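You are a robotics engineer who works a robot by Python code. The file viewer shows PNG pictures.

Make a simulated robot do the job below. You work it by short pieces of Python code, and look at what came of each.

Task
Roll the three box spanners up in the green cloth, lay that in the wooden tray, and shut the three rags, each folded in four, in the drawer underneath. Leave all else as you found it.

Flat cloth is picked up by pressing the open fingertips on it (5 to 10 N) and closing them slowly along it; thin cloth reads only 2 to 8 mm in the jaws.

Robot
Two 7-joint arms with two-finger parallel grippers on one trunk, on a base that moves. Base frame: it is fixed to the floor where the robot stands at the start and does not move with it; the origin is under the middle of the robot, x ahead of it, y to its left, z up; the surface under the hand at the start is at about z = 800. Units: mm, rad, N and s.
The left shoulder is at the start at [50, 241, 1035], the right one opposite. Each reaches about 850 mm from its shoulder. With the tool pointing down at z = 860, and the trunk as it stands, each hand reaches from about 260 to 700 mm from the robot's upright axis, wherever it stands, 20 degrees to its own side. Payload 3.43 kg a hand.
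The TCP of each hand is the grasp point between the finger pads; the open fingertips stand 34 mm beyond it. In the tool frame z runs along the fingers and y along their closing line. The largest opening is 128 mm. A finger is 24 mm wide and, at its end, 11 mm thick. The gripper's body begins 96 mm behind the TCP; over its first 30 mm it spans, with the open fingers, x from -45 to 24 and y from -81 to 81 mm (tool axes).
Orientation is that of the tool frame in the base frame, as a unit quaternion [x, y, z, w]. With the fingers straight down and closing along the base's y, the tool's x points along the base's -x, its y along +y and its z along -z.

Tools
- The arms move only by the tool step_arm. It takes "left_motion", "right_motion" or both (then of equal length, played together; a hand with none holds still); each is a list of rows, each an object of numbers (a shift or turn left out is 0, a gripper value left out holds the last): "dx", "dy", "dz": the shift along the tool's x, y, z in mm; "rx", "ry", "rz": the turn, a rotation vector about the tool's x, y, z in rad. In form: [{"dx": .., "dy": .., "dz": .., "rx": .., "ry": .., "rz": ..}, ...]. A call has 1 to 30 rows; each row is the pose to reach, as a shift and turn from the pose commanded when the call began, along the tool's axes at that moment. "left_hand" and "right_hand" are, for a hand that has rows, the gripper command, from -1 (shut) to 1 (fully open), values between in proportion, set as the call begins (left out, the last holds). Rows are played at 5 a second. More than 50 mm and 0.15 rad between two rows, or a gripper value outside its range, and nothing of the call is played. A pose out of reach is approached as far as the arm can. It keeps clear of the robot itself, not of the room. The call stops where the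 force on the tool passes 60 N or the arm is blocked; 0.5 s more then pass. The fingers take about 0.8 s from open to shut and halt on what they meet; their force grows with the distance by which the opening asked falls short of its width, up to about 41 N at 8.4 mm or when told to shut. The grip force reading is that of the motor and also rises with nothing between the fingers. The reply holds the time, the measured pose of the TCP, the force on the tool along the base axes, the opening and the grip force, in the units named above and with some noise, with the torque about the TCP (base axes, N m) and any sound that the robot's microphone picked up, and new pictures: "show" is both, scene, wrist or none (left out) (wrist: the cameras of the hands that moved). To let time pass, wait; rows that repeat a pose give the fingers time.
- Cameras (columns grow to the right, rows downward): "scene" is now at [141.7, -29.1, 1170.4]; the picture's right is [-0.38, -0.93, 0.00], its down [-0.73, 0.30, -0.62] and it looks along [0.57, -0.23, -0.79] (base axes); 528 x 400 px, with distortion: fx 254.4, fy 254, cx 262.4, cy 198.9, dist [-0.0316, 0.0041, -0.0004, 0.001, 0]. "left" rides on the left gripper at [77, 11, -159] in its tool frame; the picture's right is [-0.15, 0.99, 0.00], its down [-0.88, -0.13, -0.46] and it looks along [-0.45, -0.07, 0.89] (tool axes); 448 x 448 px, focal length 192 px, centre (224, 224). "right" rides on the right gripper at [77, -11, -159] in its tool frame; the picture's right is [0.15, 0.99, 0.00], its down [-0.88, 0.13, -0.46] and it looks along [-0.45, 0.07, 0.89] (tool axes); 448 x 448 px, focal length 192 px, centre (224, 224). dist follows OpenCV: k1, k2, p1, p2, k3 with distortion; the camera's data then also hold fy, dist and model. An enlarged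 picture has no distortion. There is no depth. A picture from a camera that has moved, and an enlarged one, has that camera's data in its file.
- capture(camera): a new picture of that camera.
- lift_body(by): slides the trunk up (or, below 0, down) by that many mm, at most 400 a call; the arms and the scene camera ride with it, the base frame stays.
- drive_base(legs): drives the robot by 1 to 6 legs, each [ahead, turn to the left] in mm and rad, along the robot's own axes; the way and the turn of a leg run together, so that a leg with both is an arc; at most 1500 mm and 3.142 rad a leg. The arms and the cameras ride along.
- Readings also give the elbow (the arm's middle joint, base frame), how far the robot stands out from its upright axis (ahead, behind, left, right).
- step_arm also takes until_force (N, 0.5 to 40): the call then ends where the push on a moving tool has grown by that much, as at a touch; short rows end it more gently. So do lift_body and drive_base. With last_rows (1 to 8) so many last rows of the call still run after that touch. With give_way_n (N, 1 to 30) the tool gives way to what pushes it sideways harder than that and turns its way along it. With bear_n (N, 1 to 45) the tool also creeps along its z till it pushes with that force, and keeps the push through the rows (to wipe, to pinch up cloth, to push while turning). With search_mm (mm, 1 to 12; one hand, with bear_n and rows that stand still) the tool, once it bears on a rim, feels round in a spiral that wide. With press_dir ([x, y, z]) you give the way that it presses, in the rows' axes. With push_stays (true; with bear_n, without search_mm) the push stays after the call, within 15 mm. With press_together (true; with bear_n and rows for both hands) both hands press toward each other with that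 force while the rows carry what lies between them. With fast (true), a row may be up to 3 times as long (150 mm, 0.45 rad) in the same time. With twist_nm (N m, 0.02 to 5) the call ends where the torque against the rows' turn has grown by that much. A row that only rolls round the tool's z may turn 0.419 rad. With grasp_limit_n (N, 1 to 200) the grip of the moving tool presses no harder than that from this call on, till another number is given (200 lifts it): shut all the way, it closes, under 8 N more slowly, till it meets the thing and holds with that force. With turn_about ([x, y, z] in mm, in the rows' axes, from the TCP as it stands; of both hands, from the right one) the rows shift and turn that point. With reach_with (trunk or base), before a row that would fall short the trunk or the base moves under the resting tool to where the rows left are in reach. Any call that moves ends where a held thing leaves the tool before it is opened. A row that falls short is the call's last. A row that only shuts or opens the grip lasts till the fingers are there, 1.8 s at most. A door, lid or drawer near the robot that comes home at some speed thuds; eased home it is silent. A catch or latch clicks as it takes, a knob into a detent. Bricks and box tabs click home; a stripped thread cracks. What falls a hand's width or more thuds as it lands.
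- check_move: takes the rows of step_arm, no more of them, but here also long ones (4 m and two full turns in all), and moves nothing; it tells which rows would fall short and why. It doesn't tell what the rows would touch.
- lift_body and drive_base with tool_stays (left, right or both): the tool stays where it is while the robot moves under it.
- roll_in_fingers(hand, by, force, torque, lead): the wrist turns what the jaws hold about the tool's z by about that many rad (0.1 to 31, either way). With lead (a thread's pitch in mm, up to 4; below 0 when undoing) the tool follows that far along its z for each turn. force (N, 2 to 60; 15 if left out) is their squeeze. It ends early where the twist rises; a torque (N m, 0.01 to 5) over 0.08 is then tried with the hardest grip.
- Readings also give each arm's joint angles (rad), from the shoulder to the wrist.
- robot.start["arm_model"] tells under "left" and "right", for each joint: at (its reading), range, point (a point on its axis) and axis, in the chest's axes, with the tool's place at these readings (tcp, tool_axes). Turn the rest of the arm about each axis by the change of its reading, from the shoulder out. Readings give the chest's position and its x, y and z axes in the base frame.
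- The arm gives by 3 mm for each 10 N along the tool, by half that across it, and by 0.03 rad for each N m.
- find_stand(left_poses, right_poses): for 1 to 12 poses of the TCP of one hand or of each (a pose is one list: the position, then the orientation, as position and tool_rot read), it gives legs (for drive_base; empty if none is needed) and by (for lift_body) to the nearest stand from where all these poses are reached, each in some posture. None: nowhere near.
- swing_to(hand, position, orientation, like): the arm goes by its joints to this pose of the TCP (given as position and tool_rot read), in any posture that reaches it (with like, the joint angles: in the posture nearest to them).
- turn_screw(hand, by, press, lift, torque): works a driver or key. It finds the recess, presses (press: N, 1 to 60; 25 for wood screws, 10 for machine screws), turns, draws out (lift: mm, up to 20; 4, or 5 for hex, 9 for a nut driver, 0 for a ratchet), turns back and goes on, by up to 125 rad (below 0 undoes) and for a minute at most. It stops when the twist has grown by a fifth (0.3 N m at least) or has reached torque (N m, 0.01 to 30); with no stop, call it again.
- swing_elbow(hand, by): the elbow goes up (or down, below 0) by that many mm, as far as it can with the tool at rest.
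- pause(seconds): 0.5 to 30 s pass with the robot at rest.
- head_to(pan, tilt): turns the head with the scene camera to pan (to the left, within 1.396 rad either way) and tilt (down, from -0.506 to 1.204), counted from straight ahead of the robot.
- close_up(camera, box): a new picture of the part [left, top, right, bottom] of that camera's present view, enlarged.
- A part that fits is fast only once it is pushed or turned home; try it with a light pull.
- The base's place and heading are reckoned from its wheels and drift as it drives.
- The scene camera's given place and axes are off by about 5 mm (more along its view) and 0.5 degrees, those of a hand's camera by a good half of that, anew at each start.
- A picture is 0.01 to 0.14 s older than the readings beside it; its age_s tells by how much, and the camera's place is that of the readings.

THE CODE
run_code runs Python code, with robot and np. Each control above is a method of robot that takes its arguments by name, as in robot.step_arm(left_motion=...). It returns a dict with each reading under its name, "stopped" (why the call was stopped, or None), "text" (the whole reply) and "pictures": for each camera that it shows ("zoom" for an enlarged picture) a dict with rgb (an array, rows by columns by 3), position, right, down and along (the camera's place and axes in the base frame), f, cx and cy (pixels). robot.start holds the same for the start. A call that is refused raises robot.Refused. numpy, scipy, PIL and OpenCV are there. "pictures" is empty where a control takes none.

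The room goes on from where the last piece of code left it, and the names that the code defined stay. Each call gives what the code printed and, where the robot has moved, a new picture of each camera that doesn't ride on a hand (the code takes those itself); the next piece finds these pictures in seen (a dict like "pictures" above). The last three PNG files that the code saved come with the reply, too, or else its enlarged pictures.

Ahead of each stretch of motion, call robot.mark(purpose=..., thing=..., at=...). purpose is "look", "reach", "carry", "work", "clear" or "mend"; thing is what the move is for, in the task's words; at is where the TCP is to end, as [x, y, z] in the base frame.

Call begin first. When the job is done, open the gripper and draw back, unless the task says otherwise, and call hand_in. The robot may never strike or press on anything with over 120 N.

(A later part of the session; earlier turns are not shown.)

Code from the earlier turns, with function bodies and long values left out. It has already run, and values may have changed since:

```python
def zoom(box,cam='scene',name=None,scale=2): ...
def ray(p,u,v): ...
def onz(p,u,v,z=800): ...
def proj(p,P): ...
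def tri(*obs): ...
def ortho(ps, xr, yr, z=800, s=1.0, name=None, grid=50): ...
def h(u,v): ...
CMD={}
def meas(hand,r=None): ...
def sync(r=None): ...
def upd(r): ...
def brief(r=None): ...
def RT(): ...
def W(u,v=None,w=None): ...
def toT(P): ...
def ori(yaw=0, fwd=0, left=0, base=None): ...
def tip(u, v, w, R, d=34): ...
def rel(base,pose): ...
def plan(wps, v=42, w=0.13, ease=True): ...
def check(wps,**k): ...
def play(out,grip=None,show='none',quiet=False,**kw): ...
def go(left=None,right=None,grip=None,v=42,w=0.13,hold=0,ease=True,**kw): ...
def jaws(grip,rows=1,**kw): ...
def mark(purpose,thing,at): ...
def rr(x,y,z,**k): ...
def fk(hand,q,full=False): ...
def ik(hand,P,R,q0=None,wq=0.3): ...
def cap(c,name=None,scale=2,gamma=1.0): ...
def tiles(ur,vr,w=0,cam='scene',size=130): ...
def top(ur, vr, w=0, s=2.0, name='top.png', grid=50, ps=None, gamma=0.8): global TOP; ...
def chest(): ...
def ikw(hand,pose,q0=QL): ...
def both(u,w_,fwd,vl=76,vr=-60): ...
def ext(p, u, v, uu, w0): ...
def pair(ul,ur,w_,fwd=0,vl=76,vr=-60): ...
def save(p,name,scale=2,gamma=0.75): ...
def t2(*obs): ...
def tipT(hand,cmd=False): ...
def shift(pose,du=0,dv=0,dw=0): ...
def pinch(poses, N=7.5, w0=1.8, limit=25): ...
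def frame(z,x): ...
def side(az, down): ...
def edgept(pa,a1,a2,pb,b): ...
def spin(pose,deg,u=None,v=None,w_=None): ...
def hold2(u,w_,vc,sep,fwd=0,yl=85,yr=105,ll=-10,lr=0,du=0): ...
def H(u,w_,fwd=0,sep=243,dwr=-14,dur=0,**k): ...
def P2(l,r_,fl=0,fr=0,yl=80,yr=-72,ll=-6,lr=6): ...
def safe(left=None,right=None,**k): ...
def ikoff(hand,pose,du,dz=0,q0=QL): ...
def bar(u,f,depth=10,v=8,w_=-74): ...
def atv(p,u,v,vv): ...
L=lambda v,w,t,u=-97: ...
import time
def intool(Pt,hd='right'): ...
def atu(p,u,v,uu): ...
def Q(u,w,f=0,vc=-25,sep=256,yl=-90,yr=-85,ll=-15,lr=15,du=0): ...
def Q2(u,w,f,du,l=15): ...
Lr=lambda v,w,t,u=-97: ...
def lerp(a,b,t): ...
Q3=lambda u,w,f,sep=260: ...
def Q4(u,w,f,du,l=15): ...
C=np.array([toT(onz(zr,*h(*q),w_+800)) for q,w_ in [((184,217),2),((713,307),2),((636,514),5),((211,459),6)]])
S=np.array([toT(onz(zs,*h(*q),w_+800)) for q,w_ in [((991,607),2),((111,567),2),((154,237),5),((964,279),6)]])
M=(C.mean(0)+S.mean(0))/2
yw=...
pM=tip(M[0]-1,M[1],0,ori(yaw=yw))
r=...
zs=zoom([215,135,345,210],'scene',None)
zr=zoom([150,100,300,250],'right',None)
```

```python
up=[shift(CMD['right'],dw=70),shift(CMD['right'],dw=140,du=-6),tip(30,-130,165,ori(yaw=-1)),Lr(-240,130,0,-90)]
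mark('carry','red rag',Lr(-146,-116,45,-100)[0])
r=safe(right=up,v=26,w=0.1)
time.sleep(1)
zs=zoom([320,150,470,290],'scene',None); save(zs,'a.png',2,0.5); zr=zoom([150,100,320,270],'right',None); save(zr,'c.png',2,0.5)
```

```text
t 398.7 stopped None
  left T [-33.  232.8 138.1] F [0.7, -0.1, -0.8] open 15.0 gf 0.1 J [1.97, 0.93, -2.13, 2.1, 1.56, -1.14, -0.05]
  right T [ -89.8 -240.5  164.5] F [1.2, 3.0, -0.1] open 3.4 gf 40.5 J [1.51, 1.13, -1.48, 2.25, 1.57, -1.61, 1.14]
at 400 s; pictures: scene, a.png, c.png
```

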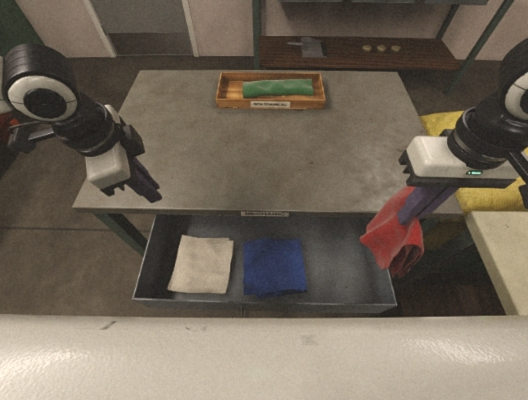

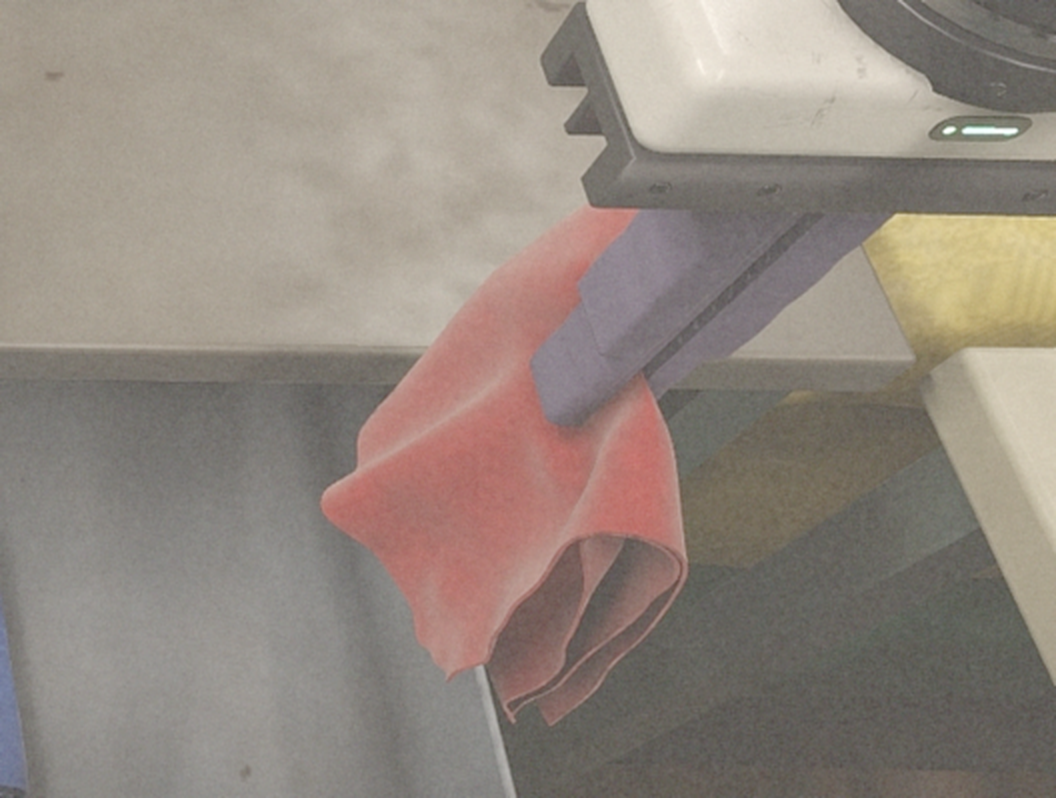

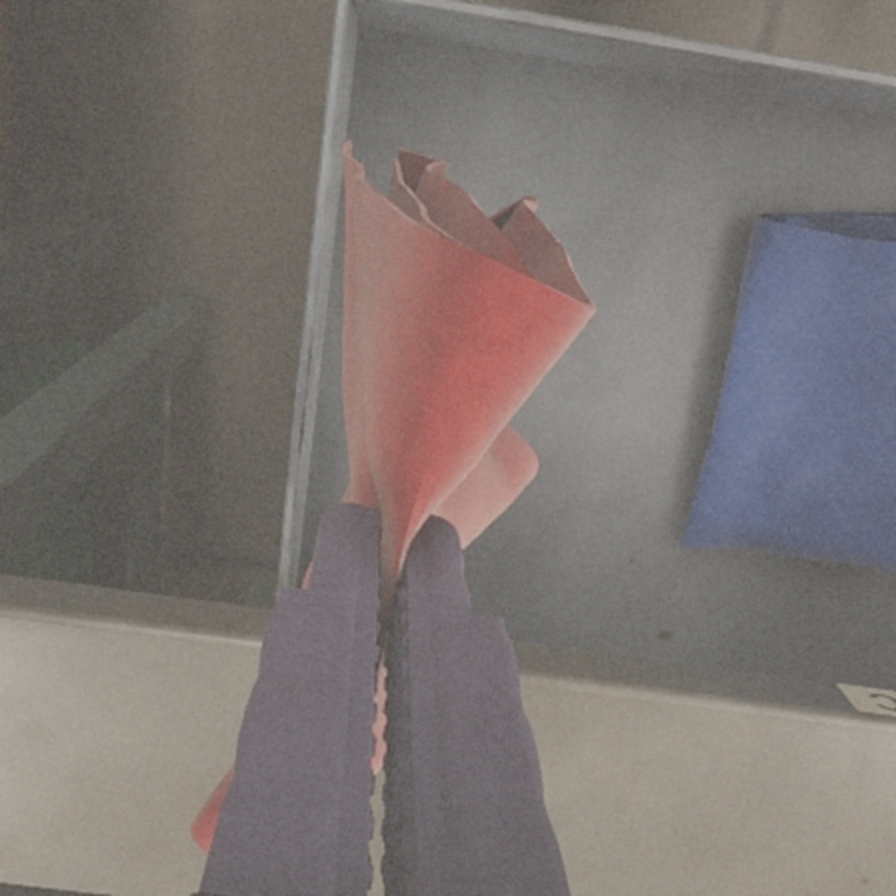

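```python
U=-97
inn=[Lr(-308,112,0,U),Lr(-318,55,0,U),Lr(-285,36,0,U),Lr(-245,20,4,U),Lr(-212,-12,18,U),Lr(-190,-52,32,U)]
inn2=[Lr(-168,-90,42,U),Lr(-153,-116,45,U)]
print(check({'right':inn+inn2}))
r=safe(right=inn,v=17,w=0.09)
zs=zoom([300,210,420,315],'scene',None); save(zs,'a.png',2,0.5); zr=zoom([110,80,330,300],'right',None); save(zr,'c.png',2,0.5)
```

```text
every row is in reach
t 404.0 stopped None
  left T [-33.  232.6 138.1] F [0.2, 0.1, -0.6] open 15.0 gf 0.1 J [1.96, 0.93, -2.13, 2.1, 1.56, -1.14, -0.05]
  right T [ -96.6 -171.8  -22.2] F [-1.9, 0.6, -0.4] open 3.4 gf 41.0 J [1.2, 0.38, -1.88, 1.8, 1.11, -1.79, 1.57]
at 404 s; pictures: scene, a.png, c.png
```

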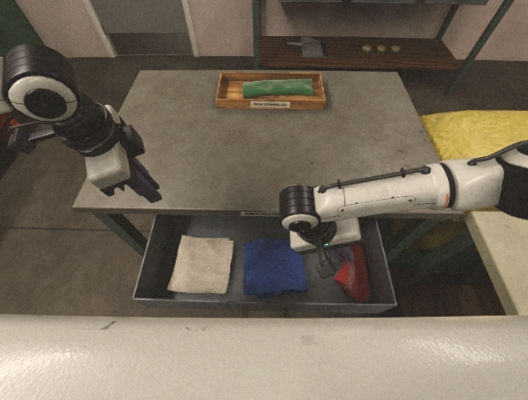

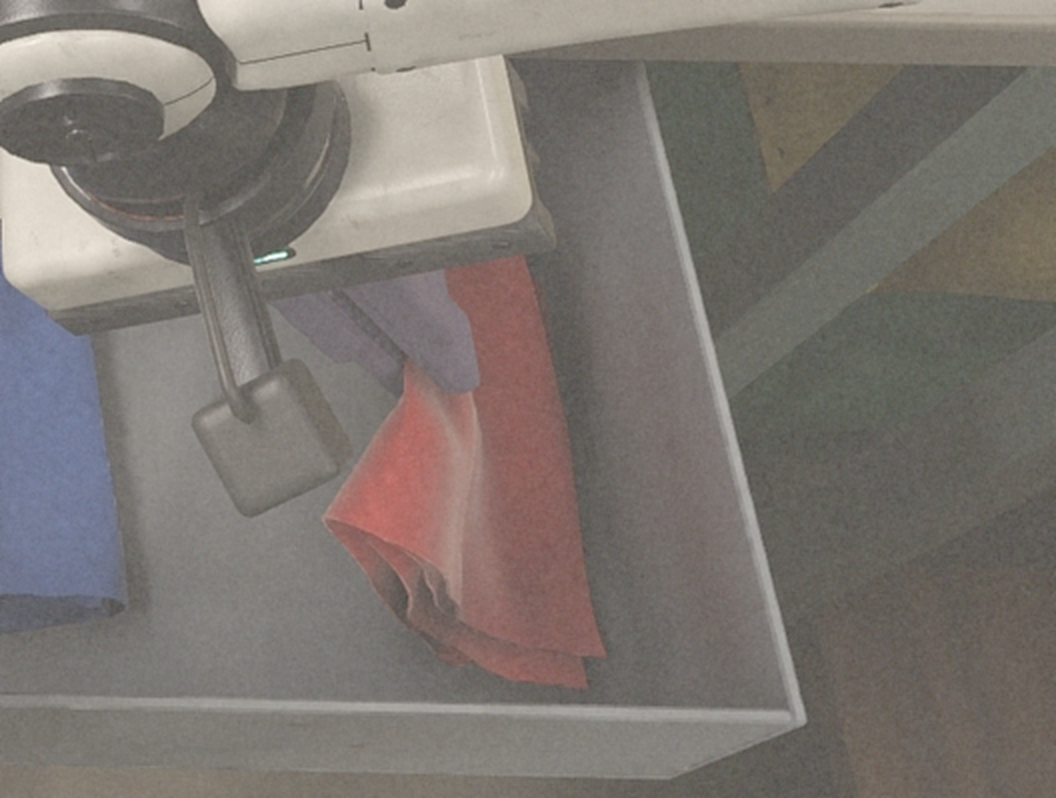

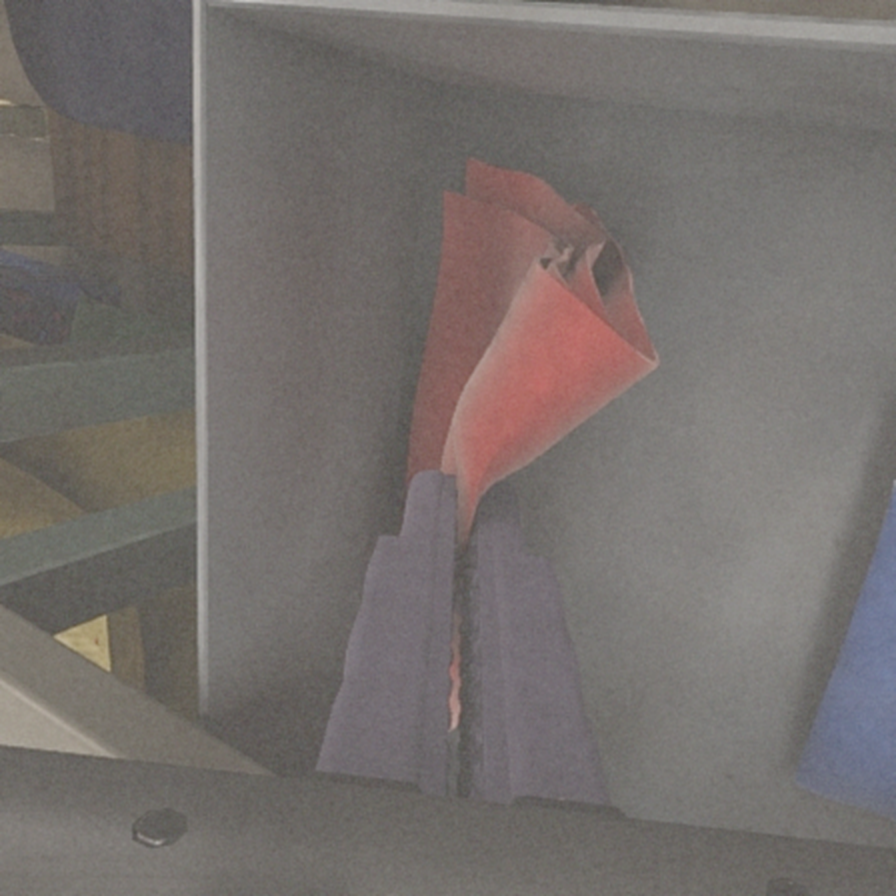

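```python
for q in [(606,657),(587,688),(460,667),(530,262)]: print(q,toT(onz(zs,*h(*q),800-127)).round(0))
inn2=[Lr(-166,-76,38,-94),Lr(-148,-100,43,-92),Lr(-137,-116,45,-91)]
mark('carry','red rag',inn2[-1][0])
r=safe(right=inn2,v=14,w=0.09)
zs=zoom([295,215,395,305],'scene',None); save(zs,'a.png',2,0.5); zr=zoom([110,70,330,290],'right',None); save(zr,'c.png',2,0.5)
```

```text
(606, 657) [-167. -257. -127.]
(587, 688) [-176. -249. -127.]
(460, 667) [-171. -209. -127.]
(530, 262) [ -29. -257. -127.]
t 406.4 stopped None
  left T [-33.1 232.7 138.1] F [-0.6, 0.1, 0.1] open 15.0 gf 0.0 J [1.96, 0.93, -2.13, 2.1, 1.56, -1.14, -0.05]
  right T [ -90.5 -112.9  -91.1] F [-2.3, -1.0, -0.6] open 3.4 gf 41.5 J [1.06, -0.04, -2.03, 1.21, 1.13, -1.81, 1.52]
at 406 s; pictures: scene, a.png, c.png
```

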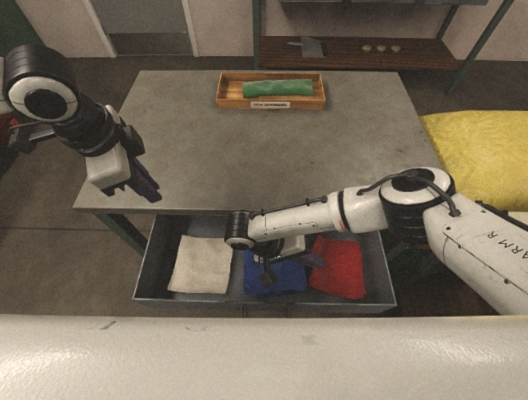

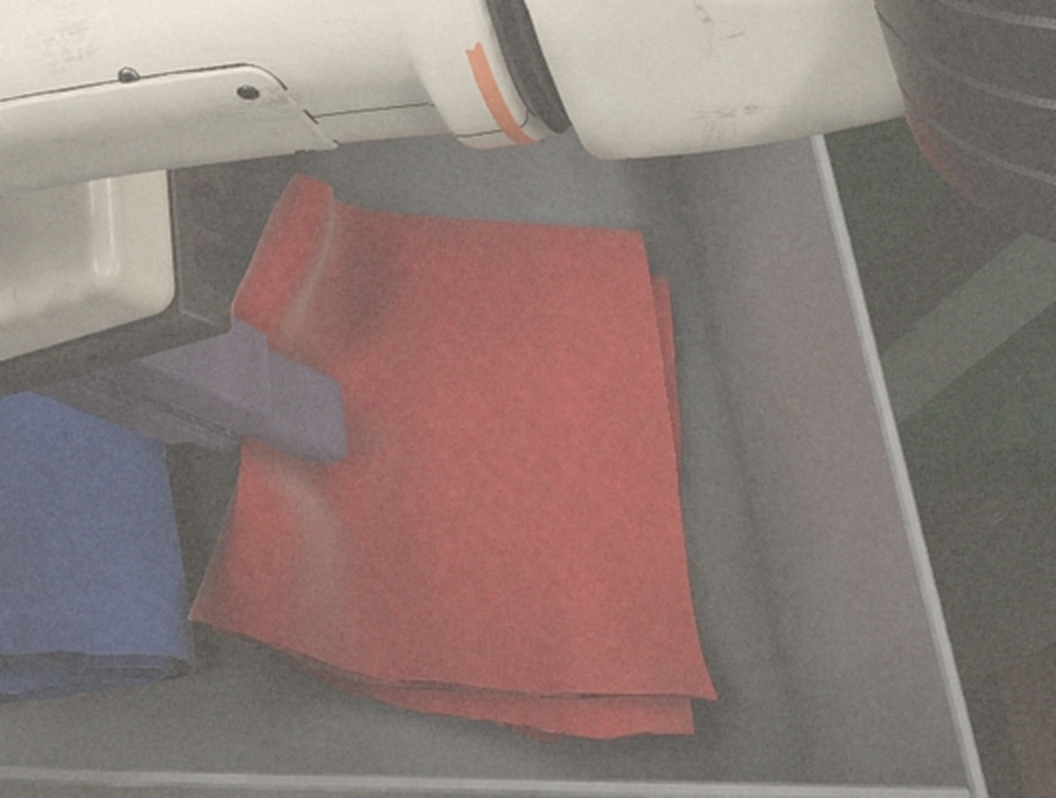

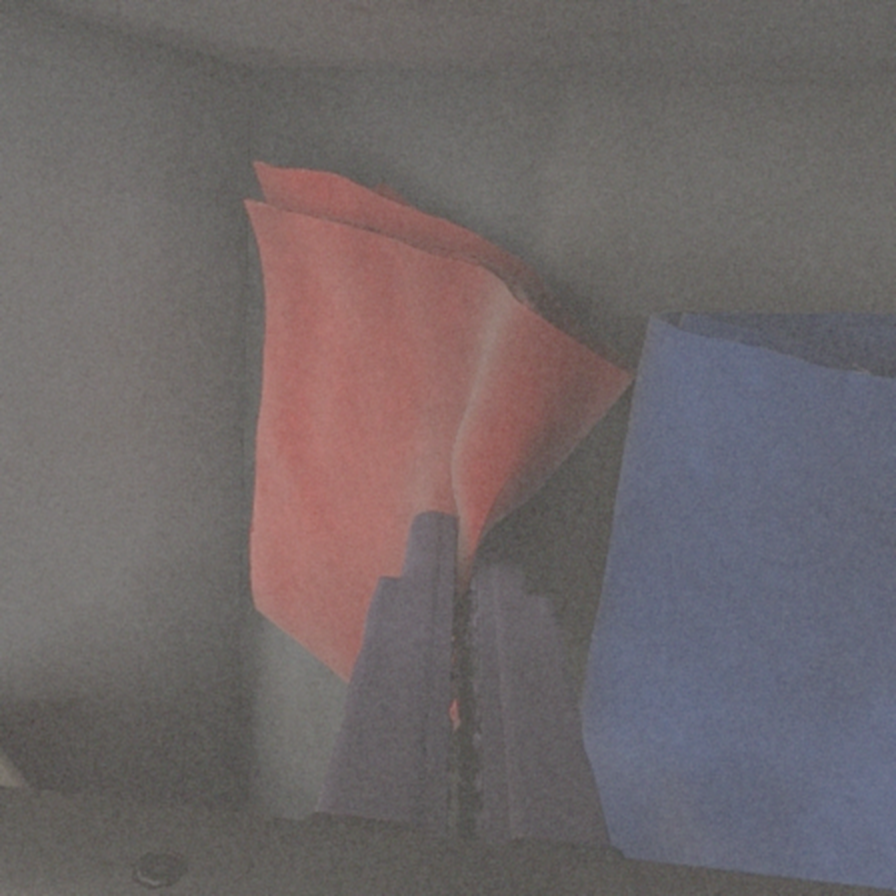

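```python
U=-91
wd=[Lr(-103,-104,45,U),Lr(-96,-70,38,U),Lr(-120,20,18,-105),Lr(-170,70,5,-120)]
t=check({'right':[Lr(-133,-112,45,U)]+wd}); print(t); assert t.startswith('every')
mark('clear','red rag',wd[-1][0])
r=play({'right':[Lr(-136,-114,45,U),Lr(-135,-113,45,U),Lr(-133,-112,45,U)]},{'right':15},quiet=True)
r=go(right=wd[:2],v=13,quiet=True)
zr=zoom([110,70,350,310],'right',None); save(zr,'c.png',2,0.5)
r=go(right=wd[2:],v=34)
zs=zoom([155,205,385,315],'scene',None); save(zs,'a.png',2,0.5)
zr2=cap('right','b.png',gamma=0.5)
```

```text
every row is in reach
t 411.0 stopped None
  left T [-33.1 232.9 138. ] F [-0.4, 0.3, -0.2] open 15.0 gf 0.2 J [1.96, 0.93, -2.13, 2.1, 1.56, -1.14, -0.05]
  right T [-119.9 -166.6  104.9] F [0.7, 1.7, -1.9] open 15.3 gf 0.0 J [1.44, 0.82, -1.65, 2.29, 1.38, -1.58, 1.51]
at 411 s; pictures: scene, c.png, a.png, b.png
```

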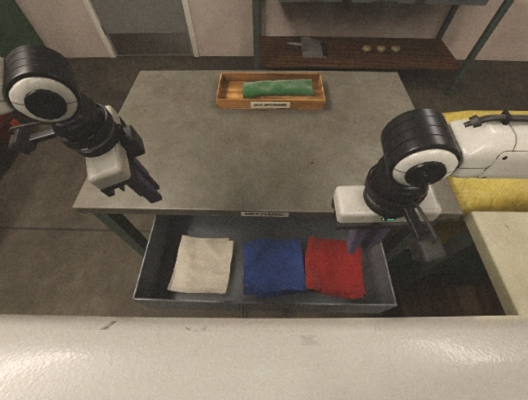

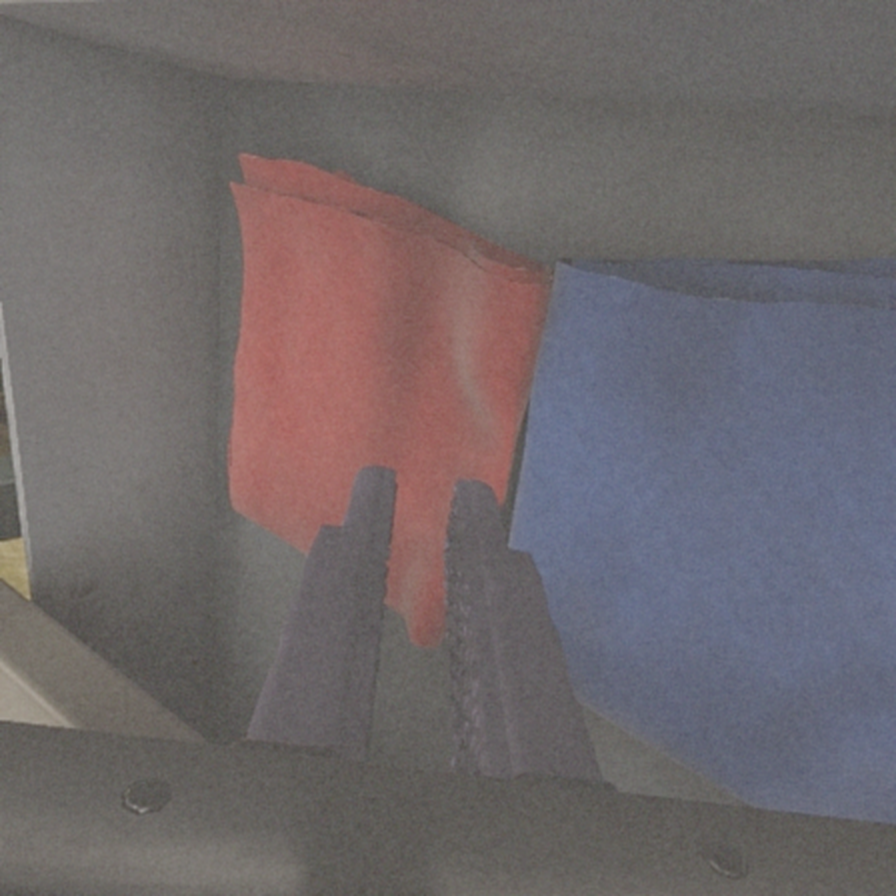

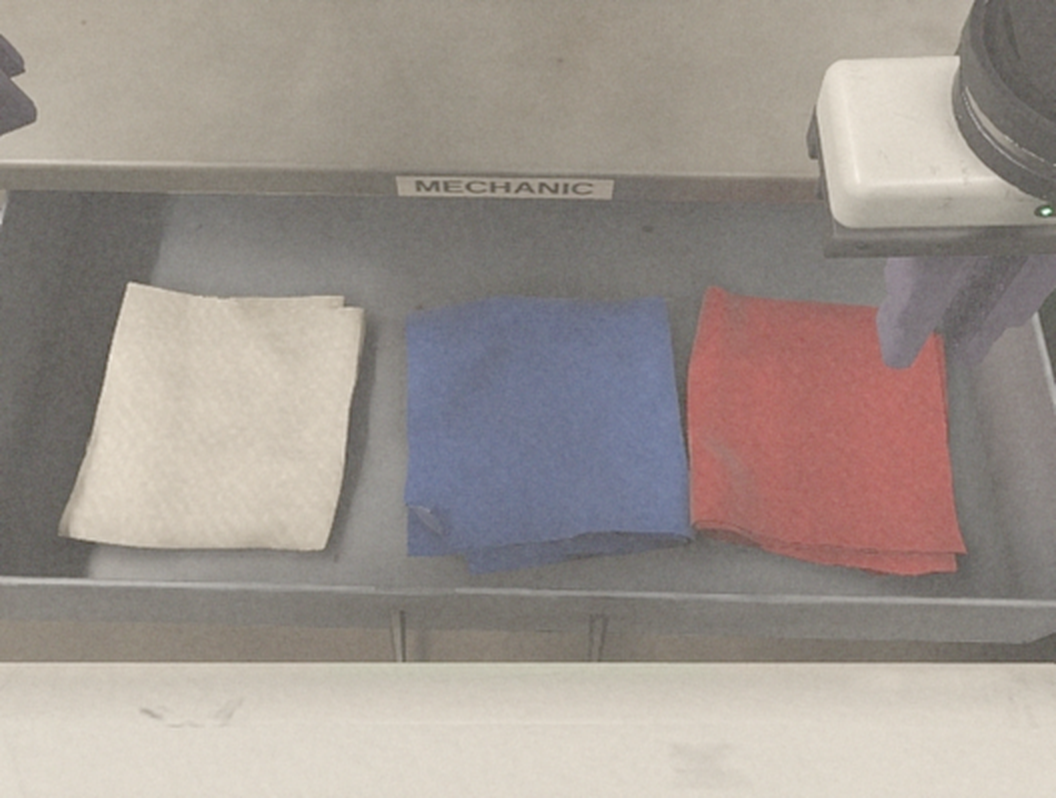

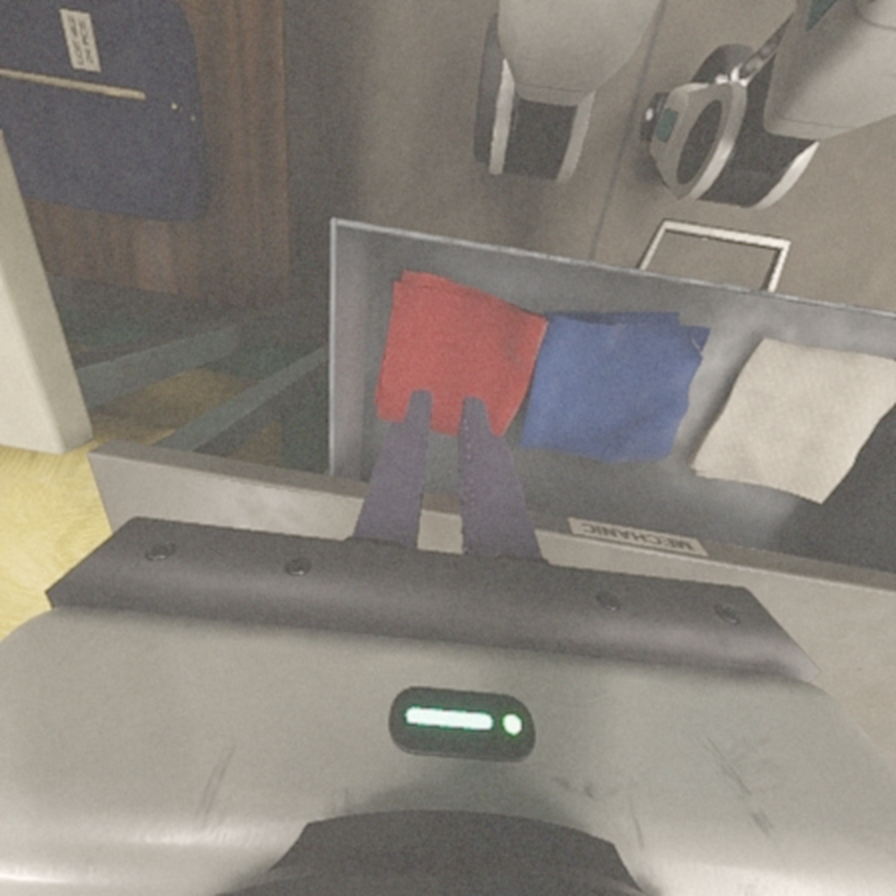

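```python
z1=zoom([180,125,290,235],'right',None); save(z1,'a.png',2,0.5)
z2=zoom([255,140,370,255],'right',None); save(z2,'b.png',2,0.5)
z3=cap('left',None); save(z3,'c.png',2,0.6)
```

```text
at 411 s; pictures: a.png, b.png, c.png
```

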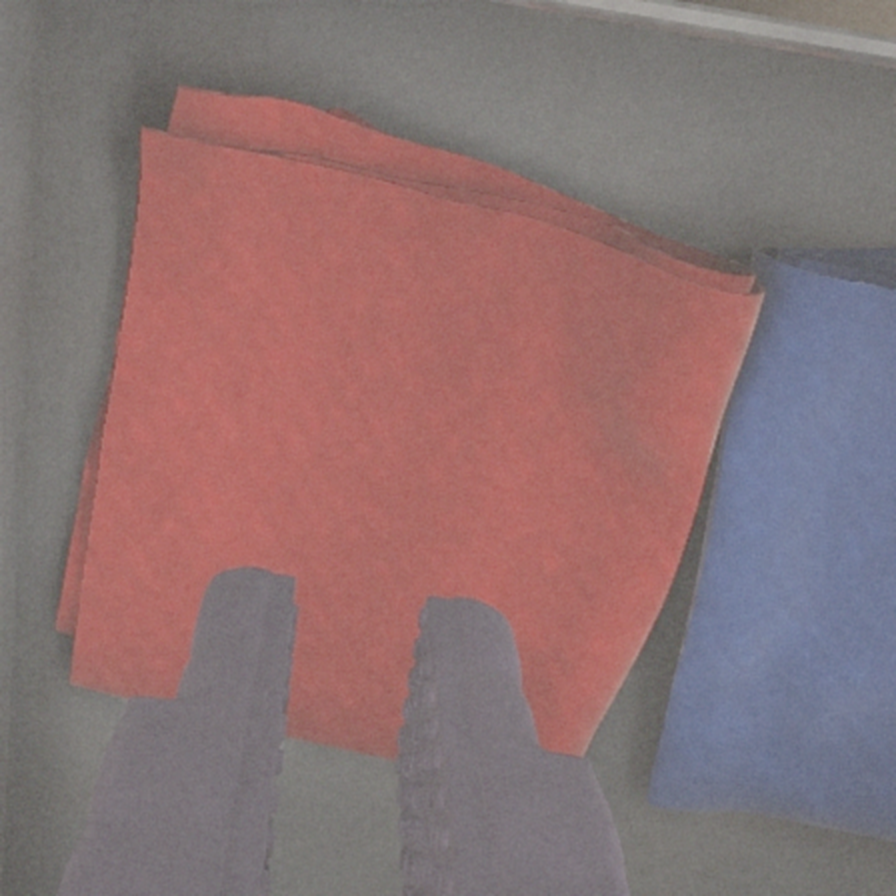

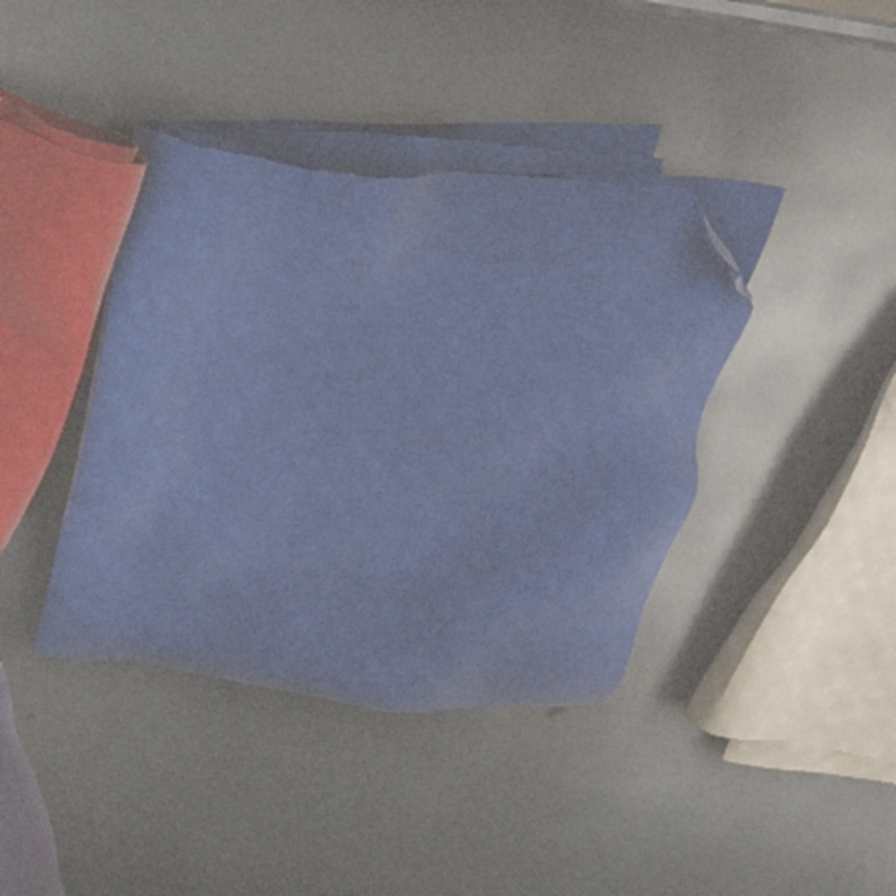

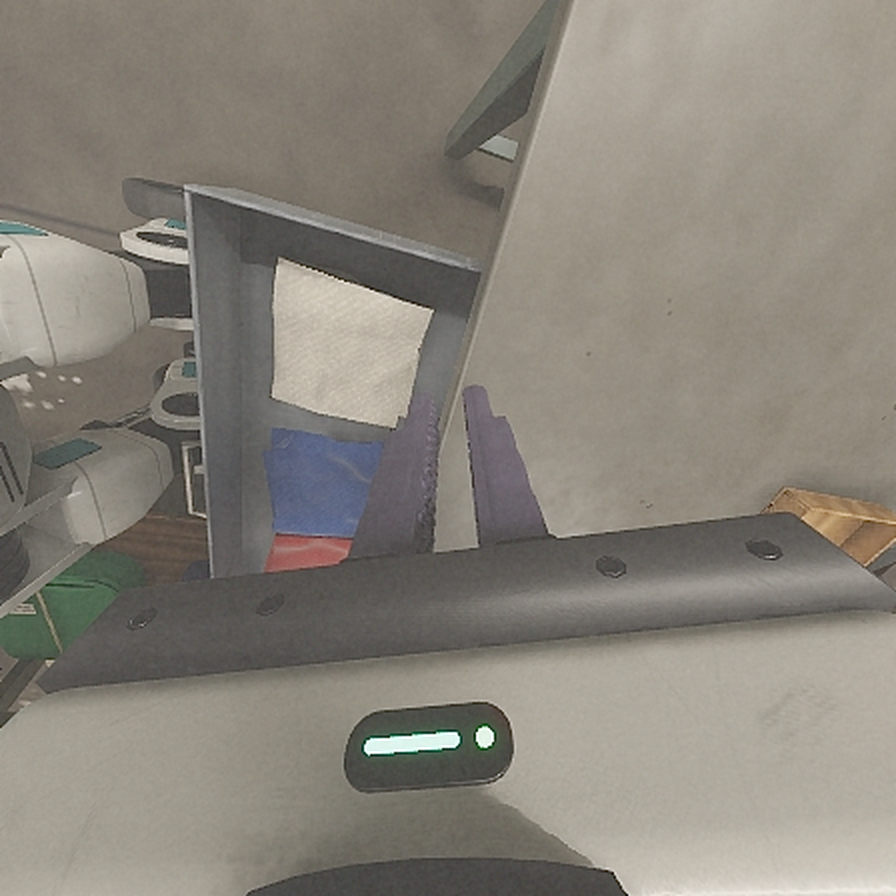

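```python
z3=zoom([128,200,198,275],'left',None); save(z3,'c.png',2,0.5)
z4=zoom([128,120,225,222],'left',None); save(z4,'b.png',2,0.7)
```

```text
at 411 s; pictures: c.png, b.png
```

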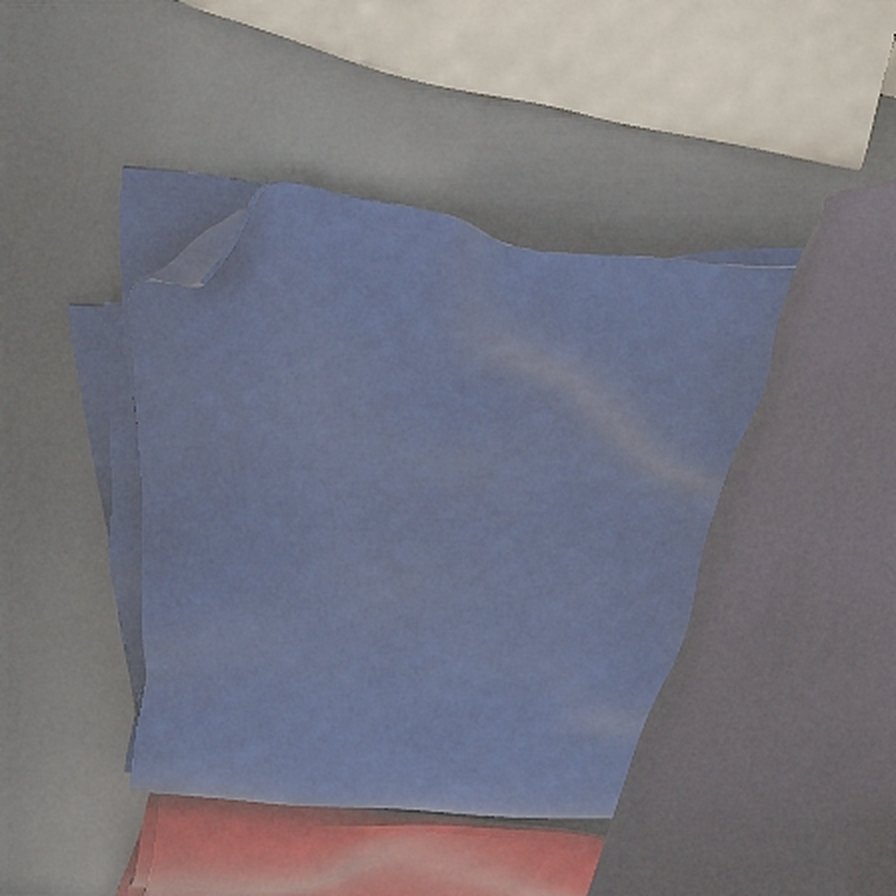

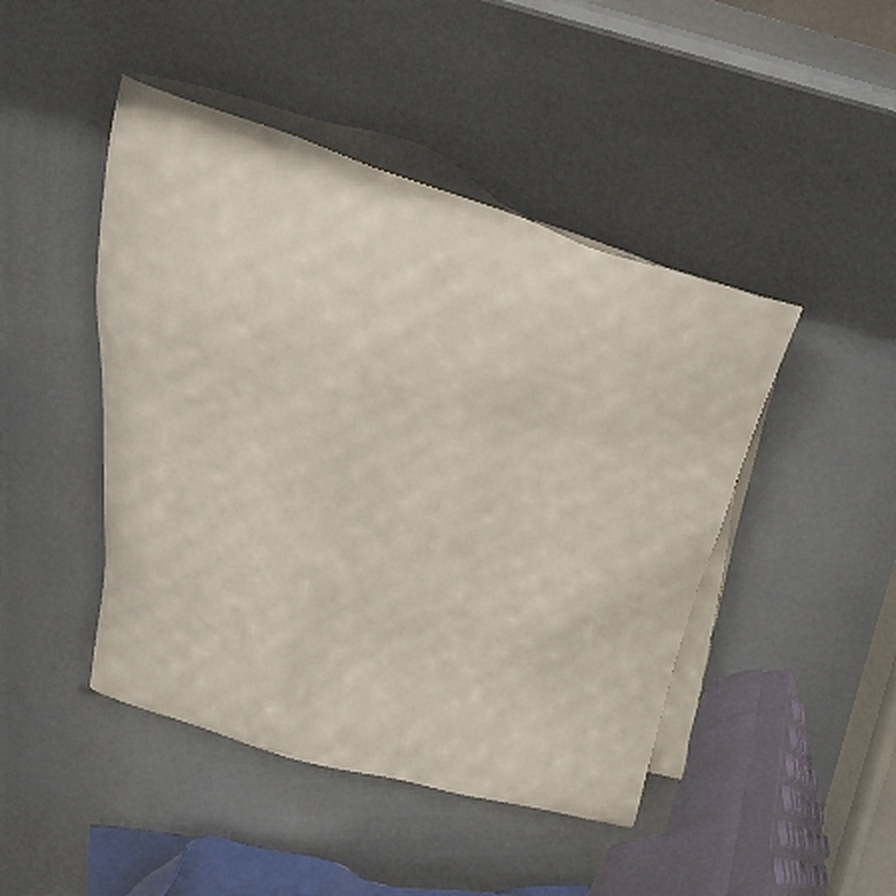

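```python
print(toT(onz(zr2,*h(665,223),800-74)),toT(onz(zr2,*h(787,243),800-74)))
zl=cap('left',None); print(t2((zr2,665,223),(zl,188,514)),t2((zr2,787,243),(zl,184,446)))
def PB(u,f,yaw,w_=-86,v=0): return tip(u,v,w_,ori(yaw=yaw,fwd=f))
for yaw,f0 in ((0,-15),(0,-25),(45,-15),(90,-12),(90,-20)):
    pth=[tip(-215,-60,30,ori(yaw=yaw*0.7,fwd=f0*0.7)),PB(-262,f0,yaw,-20),PB(-262,f0,yaw),PB(-150,f0/2,yaw),PB(-45,8,yaw)]
    print(yaw,f0,check({'right':pth}))
```

```text
[-237.4  -37.3  -74. ] [-237.4   52.8  -74. ]
(array([-239.6,  -37.2,  -72.3]), array([2.5, 2.5])) (array([-239.3,   54.1,  -74.8]), array([1.8, 1.8]))
0 -15 every row is in reach
0 -25 every row is in reach
45 -15 every row is in reach
90 -12 every row is in reach
90 -20 every row is in reach
at 411 s; pictures: scene
```

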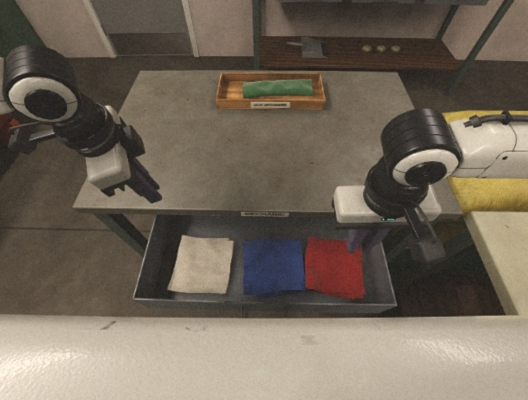

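```python
PB=lambda u,f,w_=-86: tip(u,8,w_,ori(yaw=0,fwd=f))
ap=[tip(-215,-55,35,ori(yaw=0,fwd=-10)),PB(-266,-15,-25),PB(-269,-15)]
push=[PB(-160,-6),PB(-60,4)]
t=check({'right':ap+push+[PB(-32,5)]}); print(t); assert t.startswith('every')
mark('reach','drawer',ap[-1][0])
r=go(right=ap,v=32)
zr=zoom([140,120,320,300],'right',None); save(zr,'c.png',2,0.55)
```

```text
right hand would fall short: row 7, 8, 9 (row 7: the arm would meet the robot's body; short by 5.0 mm and 0.0 rad; another posture of the arm reaches the last pose; with reach_with the robot looks for a place from which the rows are in reach)
Traceback (most recent call last):
  File "code190", line 5, in <module>
    t=check({'right':ap+push+[PB(-32,5)]}); print(t); assert t.startswith('every')
                                                             ~~~~~~~~~~~~^^^^^^^^^
AssertionError
at 411 s; pictures: scene
```

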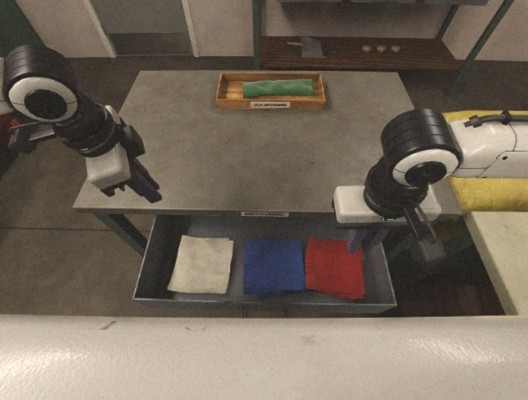

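```python
PB=lambda u,f,w_=-86,v=-5: tip(u,v,w_,ori(yaw=0,fwd=f))
for f0 in (-18,-22,-26):
    ap=[tip(-215,-60,35,ori(yaw=0,fwd=f0*0.7)),PB(-262,f0,-25),PB(-270,f0)]
    push=[PB(-160,f0/2+2),PB(-60,4)]
    print(f0,check({'right':ap+push+[PB(-32,5)]}))
```

```text
-18 every row is in reach
-22 every row is in reach
-26 every row is in reach
at 411 s; pictures: scene
```

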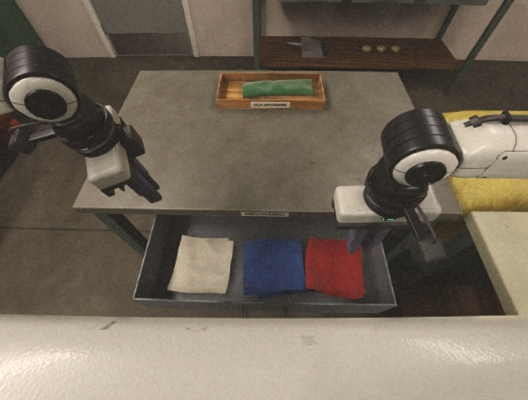

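```python
ap=[tip(-215,-60,35,ori(yaw=0,fwd=-14)),PB(-262,-20,-25),PB(-268,-20)]
push=[PB(-160,-8),PB(-60,4)]
mark('reach','drawer',ap[-1][0])
r=safe(right=ap,v=32)
zr=zoom([140,120,320,300],'right',None); save(zr,'b.png',2,0.55)
assert np.linalg.norm(r['right_contact_force'])<6 and not r['stopped']
mark('work','drawer',PB(-39,5)[0])
r=safe(right=[PB(-245,-17.5)]+push,v=22)
zr=zoom([120,100,340,320],'right',None); save(zr,'c.png',2,0.55)
print(r['text'])
```

```text
t 413.7 stopped None
  left T [-33.  232.8 138. ] F [-0.4, 0.1, 0.4] open 15.0 gf 0.1 J [1.96, 0.93, -2.13, 2.1, 1.56, -1.14, -0.05]
  right T [-255.7   -4.8  -53.2] F [-1.0, 1.9, 0.5] open 15.3 gf 0.0 J [1.04, 0.26, -1.85, 1.89, 1.29, -1.32, 1.71]
t 416.2 stopped None
  left T [-33.  232.7 138.2] F [-0.5, -0.1, 0.4] open 15.0 gf 0.0 J [1.97, 0.93, -2.12, 2.1, 1.56, -1.14, -0.05]
  right T [-61.9  -4.9 -51.2] F [-4.4, 0.8, -1.7] open 15.3 gf 0.0 J [1.2, 0.25, -1.83, 1.65, 1.1, -1.27, 1.55]
t: 416.2
left_position: [444.5, 41.4, 938.2]
left_tool_rot: [0.588, 0.805, 0.009, 0.073]
left_contact_force: [-0.5, -0.1, 0.4]
left_moment: [-0.08, -0.11, 0.13]
left_opening: 15.0
left_gripper_force: 0.0
left_joint angles: [1.967, 0.932, -2.124, 2.105, 1.562, -1.143, -0.052]
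left_elbow: [285.0, 314.0, 1262.0]
right_position: [391.4, -192.0, 748.8]
right_tool_rot: [0.05, 0.998, -0.002, 0.032]
right_contact_force: [-4.4, 0.8, -1.7]
right_moment: [-0.32, -0.57, -0.02]
right_opening: 15.3
right_gripper_force: 0.0
right_joint angles: [1.201, 0.25, -1.829, 1.653, 1.101, -1.271, 1.553]
right_elbow: [320.0, -469.0, 1080.0]
right joints allow a turn about the tool's z of: [2.269, -4.712]
trunk travel left (down, up): [-367.0, 34.0]
robot x, y, heading: [11.4, -146.5, -0.076]
stands out: [470.0, 280.0, 550.0, 360.0]
chest position: [11.0, -145.5, 1195.1]
chest axes: [[0.997, -0.078, 0.0001], [0.078, 0.997, 0.0], [-0.0001, 0.0, 1.0]]
head pan, tilt: [0.0, 1.002]
at 416 s; pictures: scene, b.png, c.png
```

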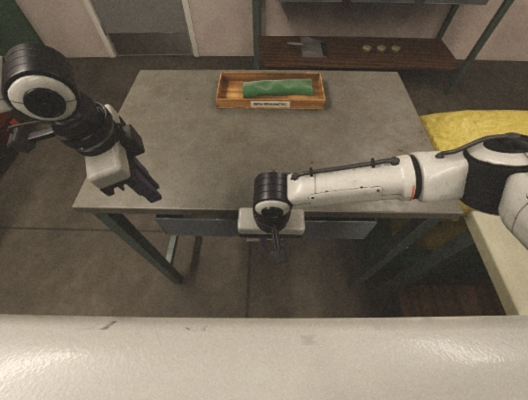

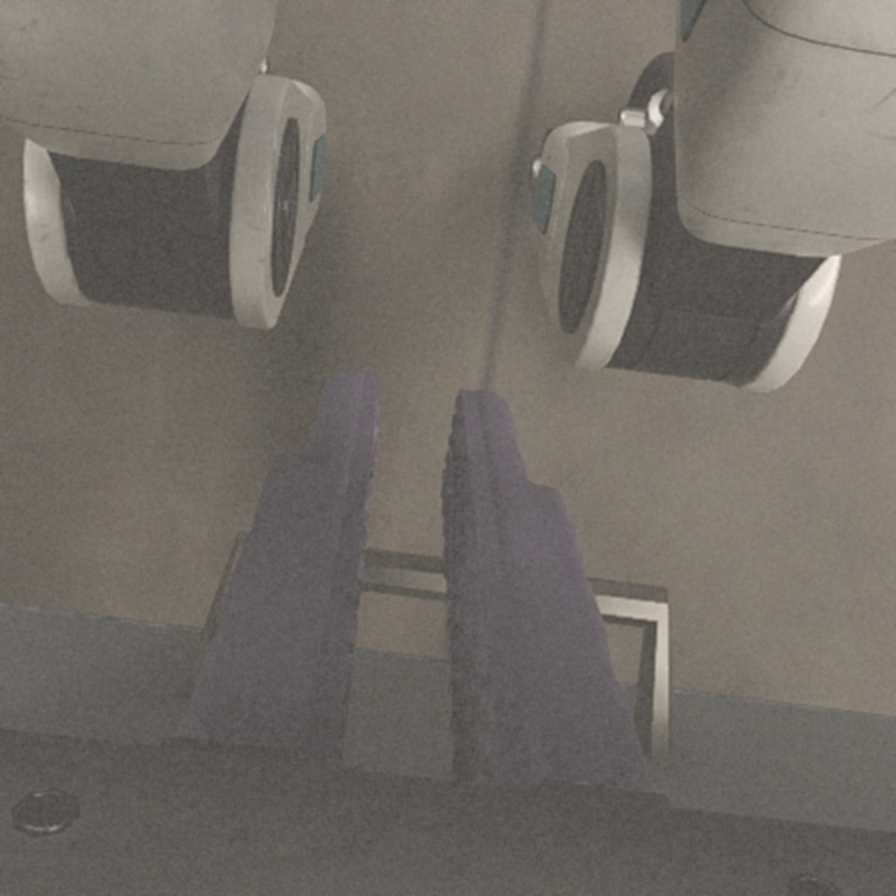

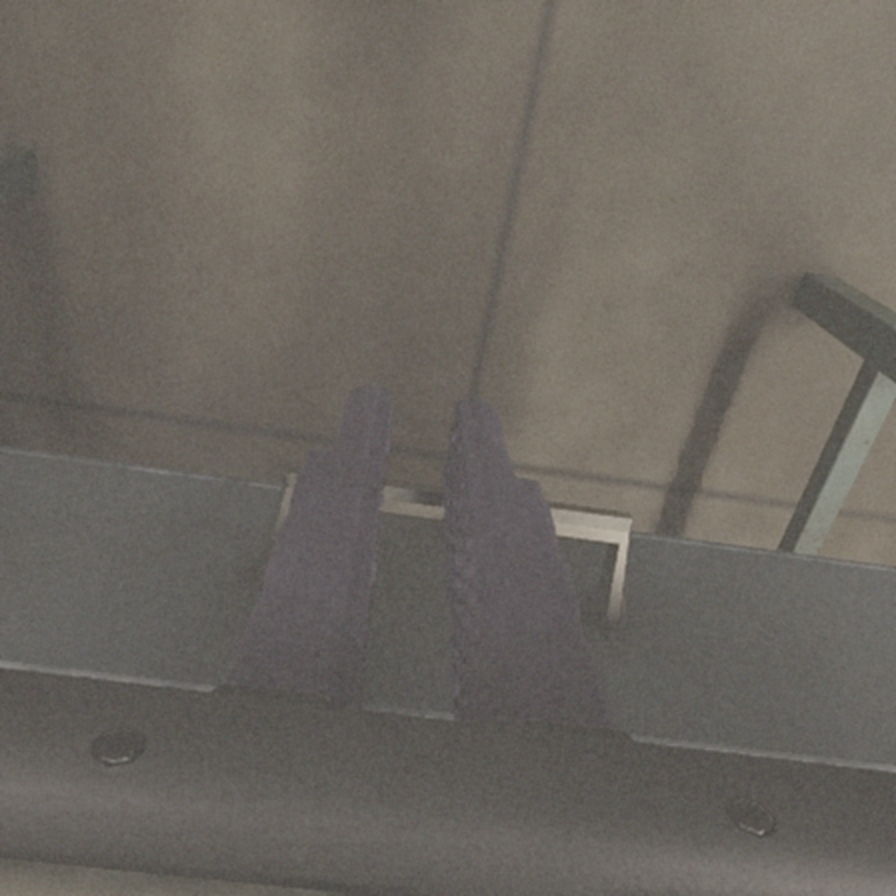

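```python
mark('work','drawer',PB(-39,5)[0])
r=go(right=PB(-32,5),v=3.5,ease=False,until_force=7)
print(r['stopped']); print(tipT('right')); print([l for l in r['text'].split('\n') if 'sound' in l or 'stop' in l or 'force' in l])
```

```text
t 418.4 stopped stopped in row 8 (right hand): the force on the tool changed by as much as was asked; the commanded pose now lies on the row's line, as far along as the tool got
  left T [-33.1 232.8 138.1] F [0.5, 0.7, 0.3] open 15.0 gf 0.0 J [1.97, 0.93, -2.12, 2.1, 1.56, -1.14, -0.05]
  right T [-43.1  -4.4 -51.3] F [-2.9, 1.6, -1.0] open 15.3 gf 0.1 J [1.2, 0.24, -1.82, 1.6, 1.11, -1.26, 1.5]
stopped in row 8 (right hand): the force on the tool changed by as much as was asked; the commanded pose now lies on the row's line, as far along as the tool got
[-40.5  -4.6 -85.2]
['left_contact_force: [0.5, 0.7, 0.3]', 'left_gripper_force: 0.0', 'right_contact_force: [-2.9, 1.6, -1.0]', 'right_gripper_force: 0.1', "stopped in row 8 (right hand): the force on the tool changed by as much as was asked; the commanded pose now lies on the row's line, as far along as the tool got"]
at 418 s; pictures: scene
```

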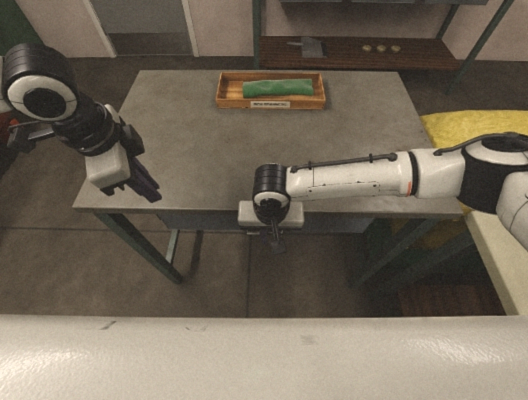

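```python
zr=zoom([180,170,300,290],'right',None); save(zr,'c.png',2,0.55)
zs=zoom([140,195,300,260],'scene',None); save(zs,'a.png',2,0.5)
zl=cap('left','b.png',gamma=0.6)
```

```text
at 418 s; pictures: c.png, a.png, b.png
```

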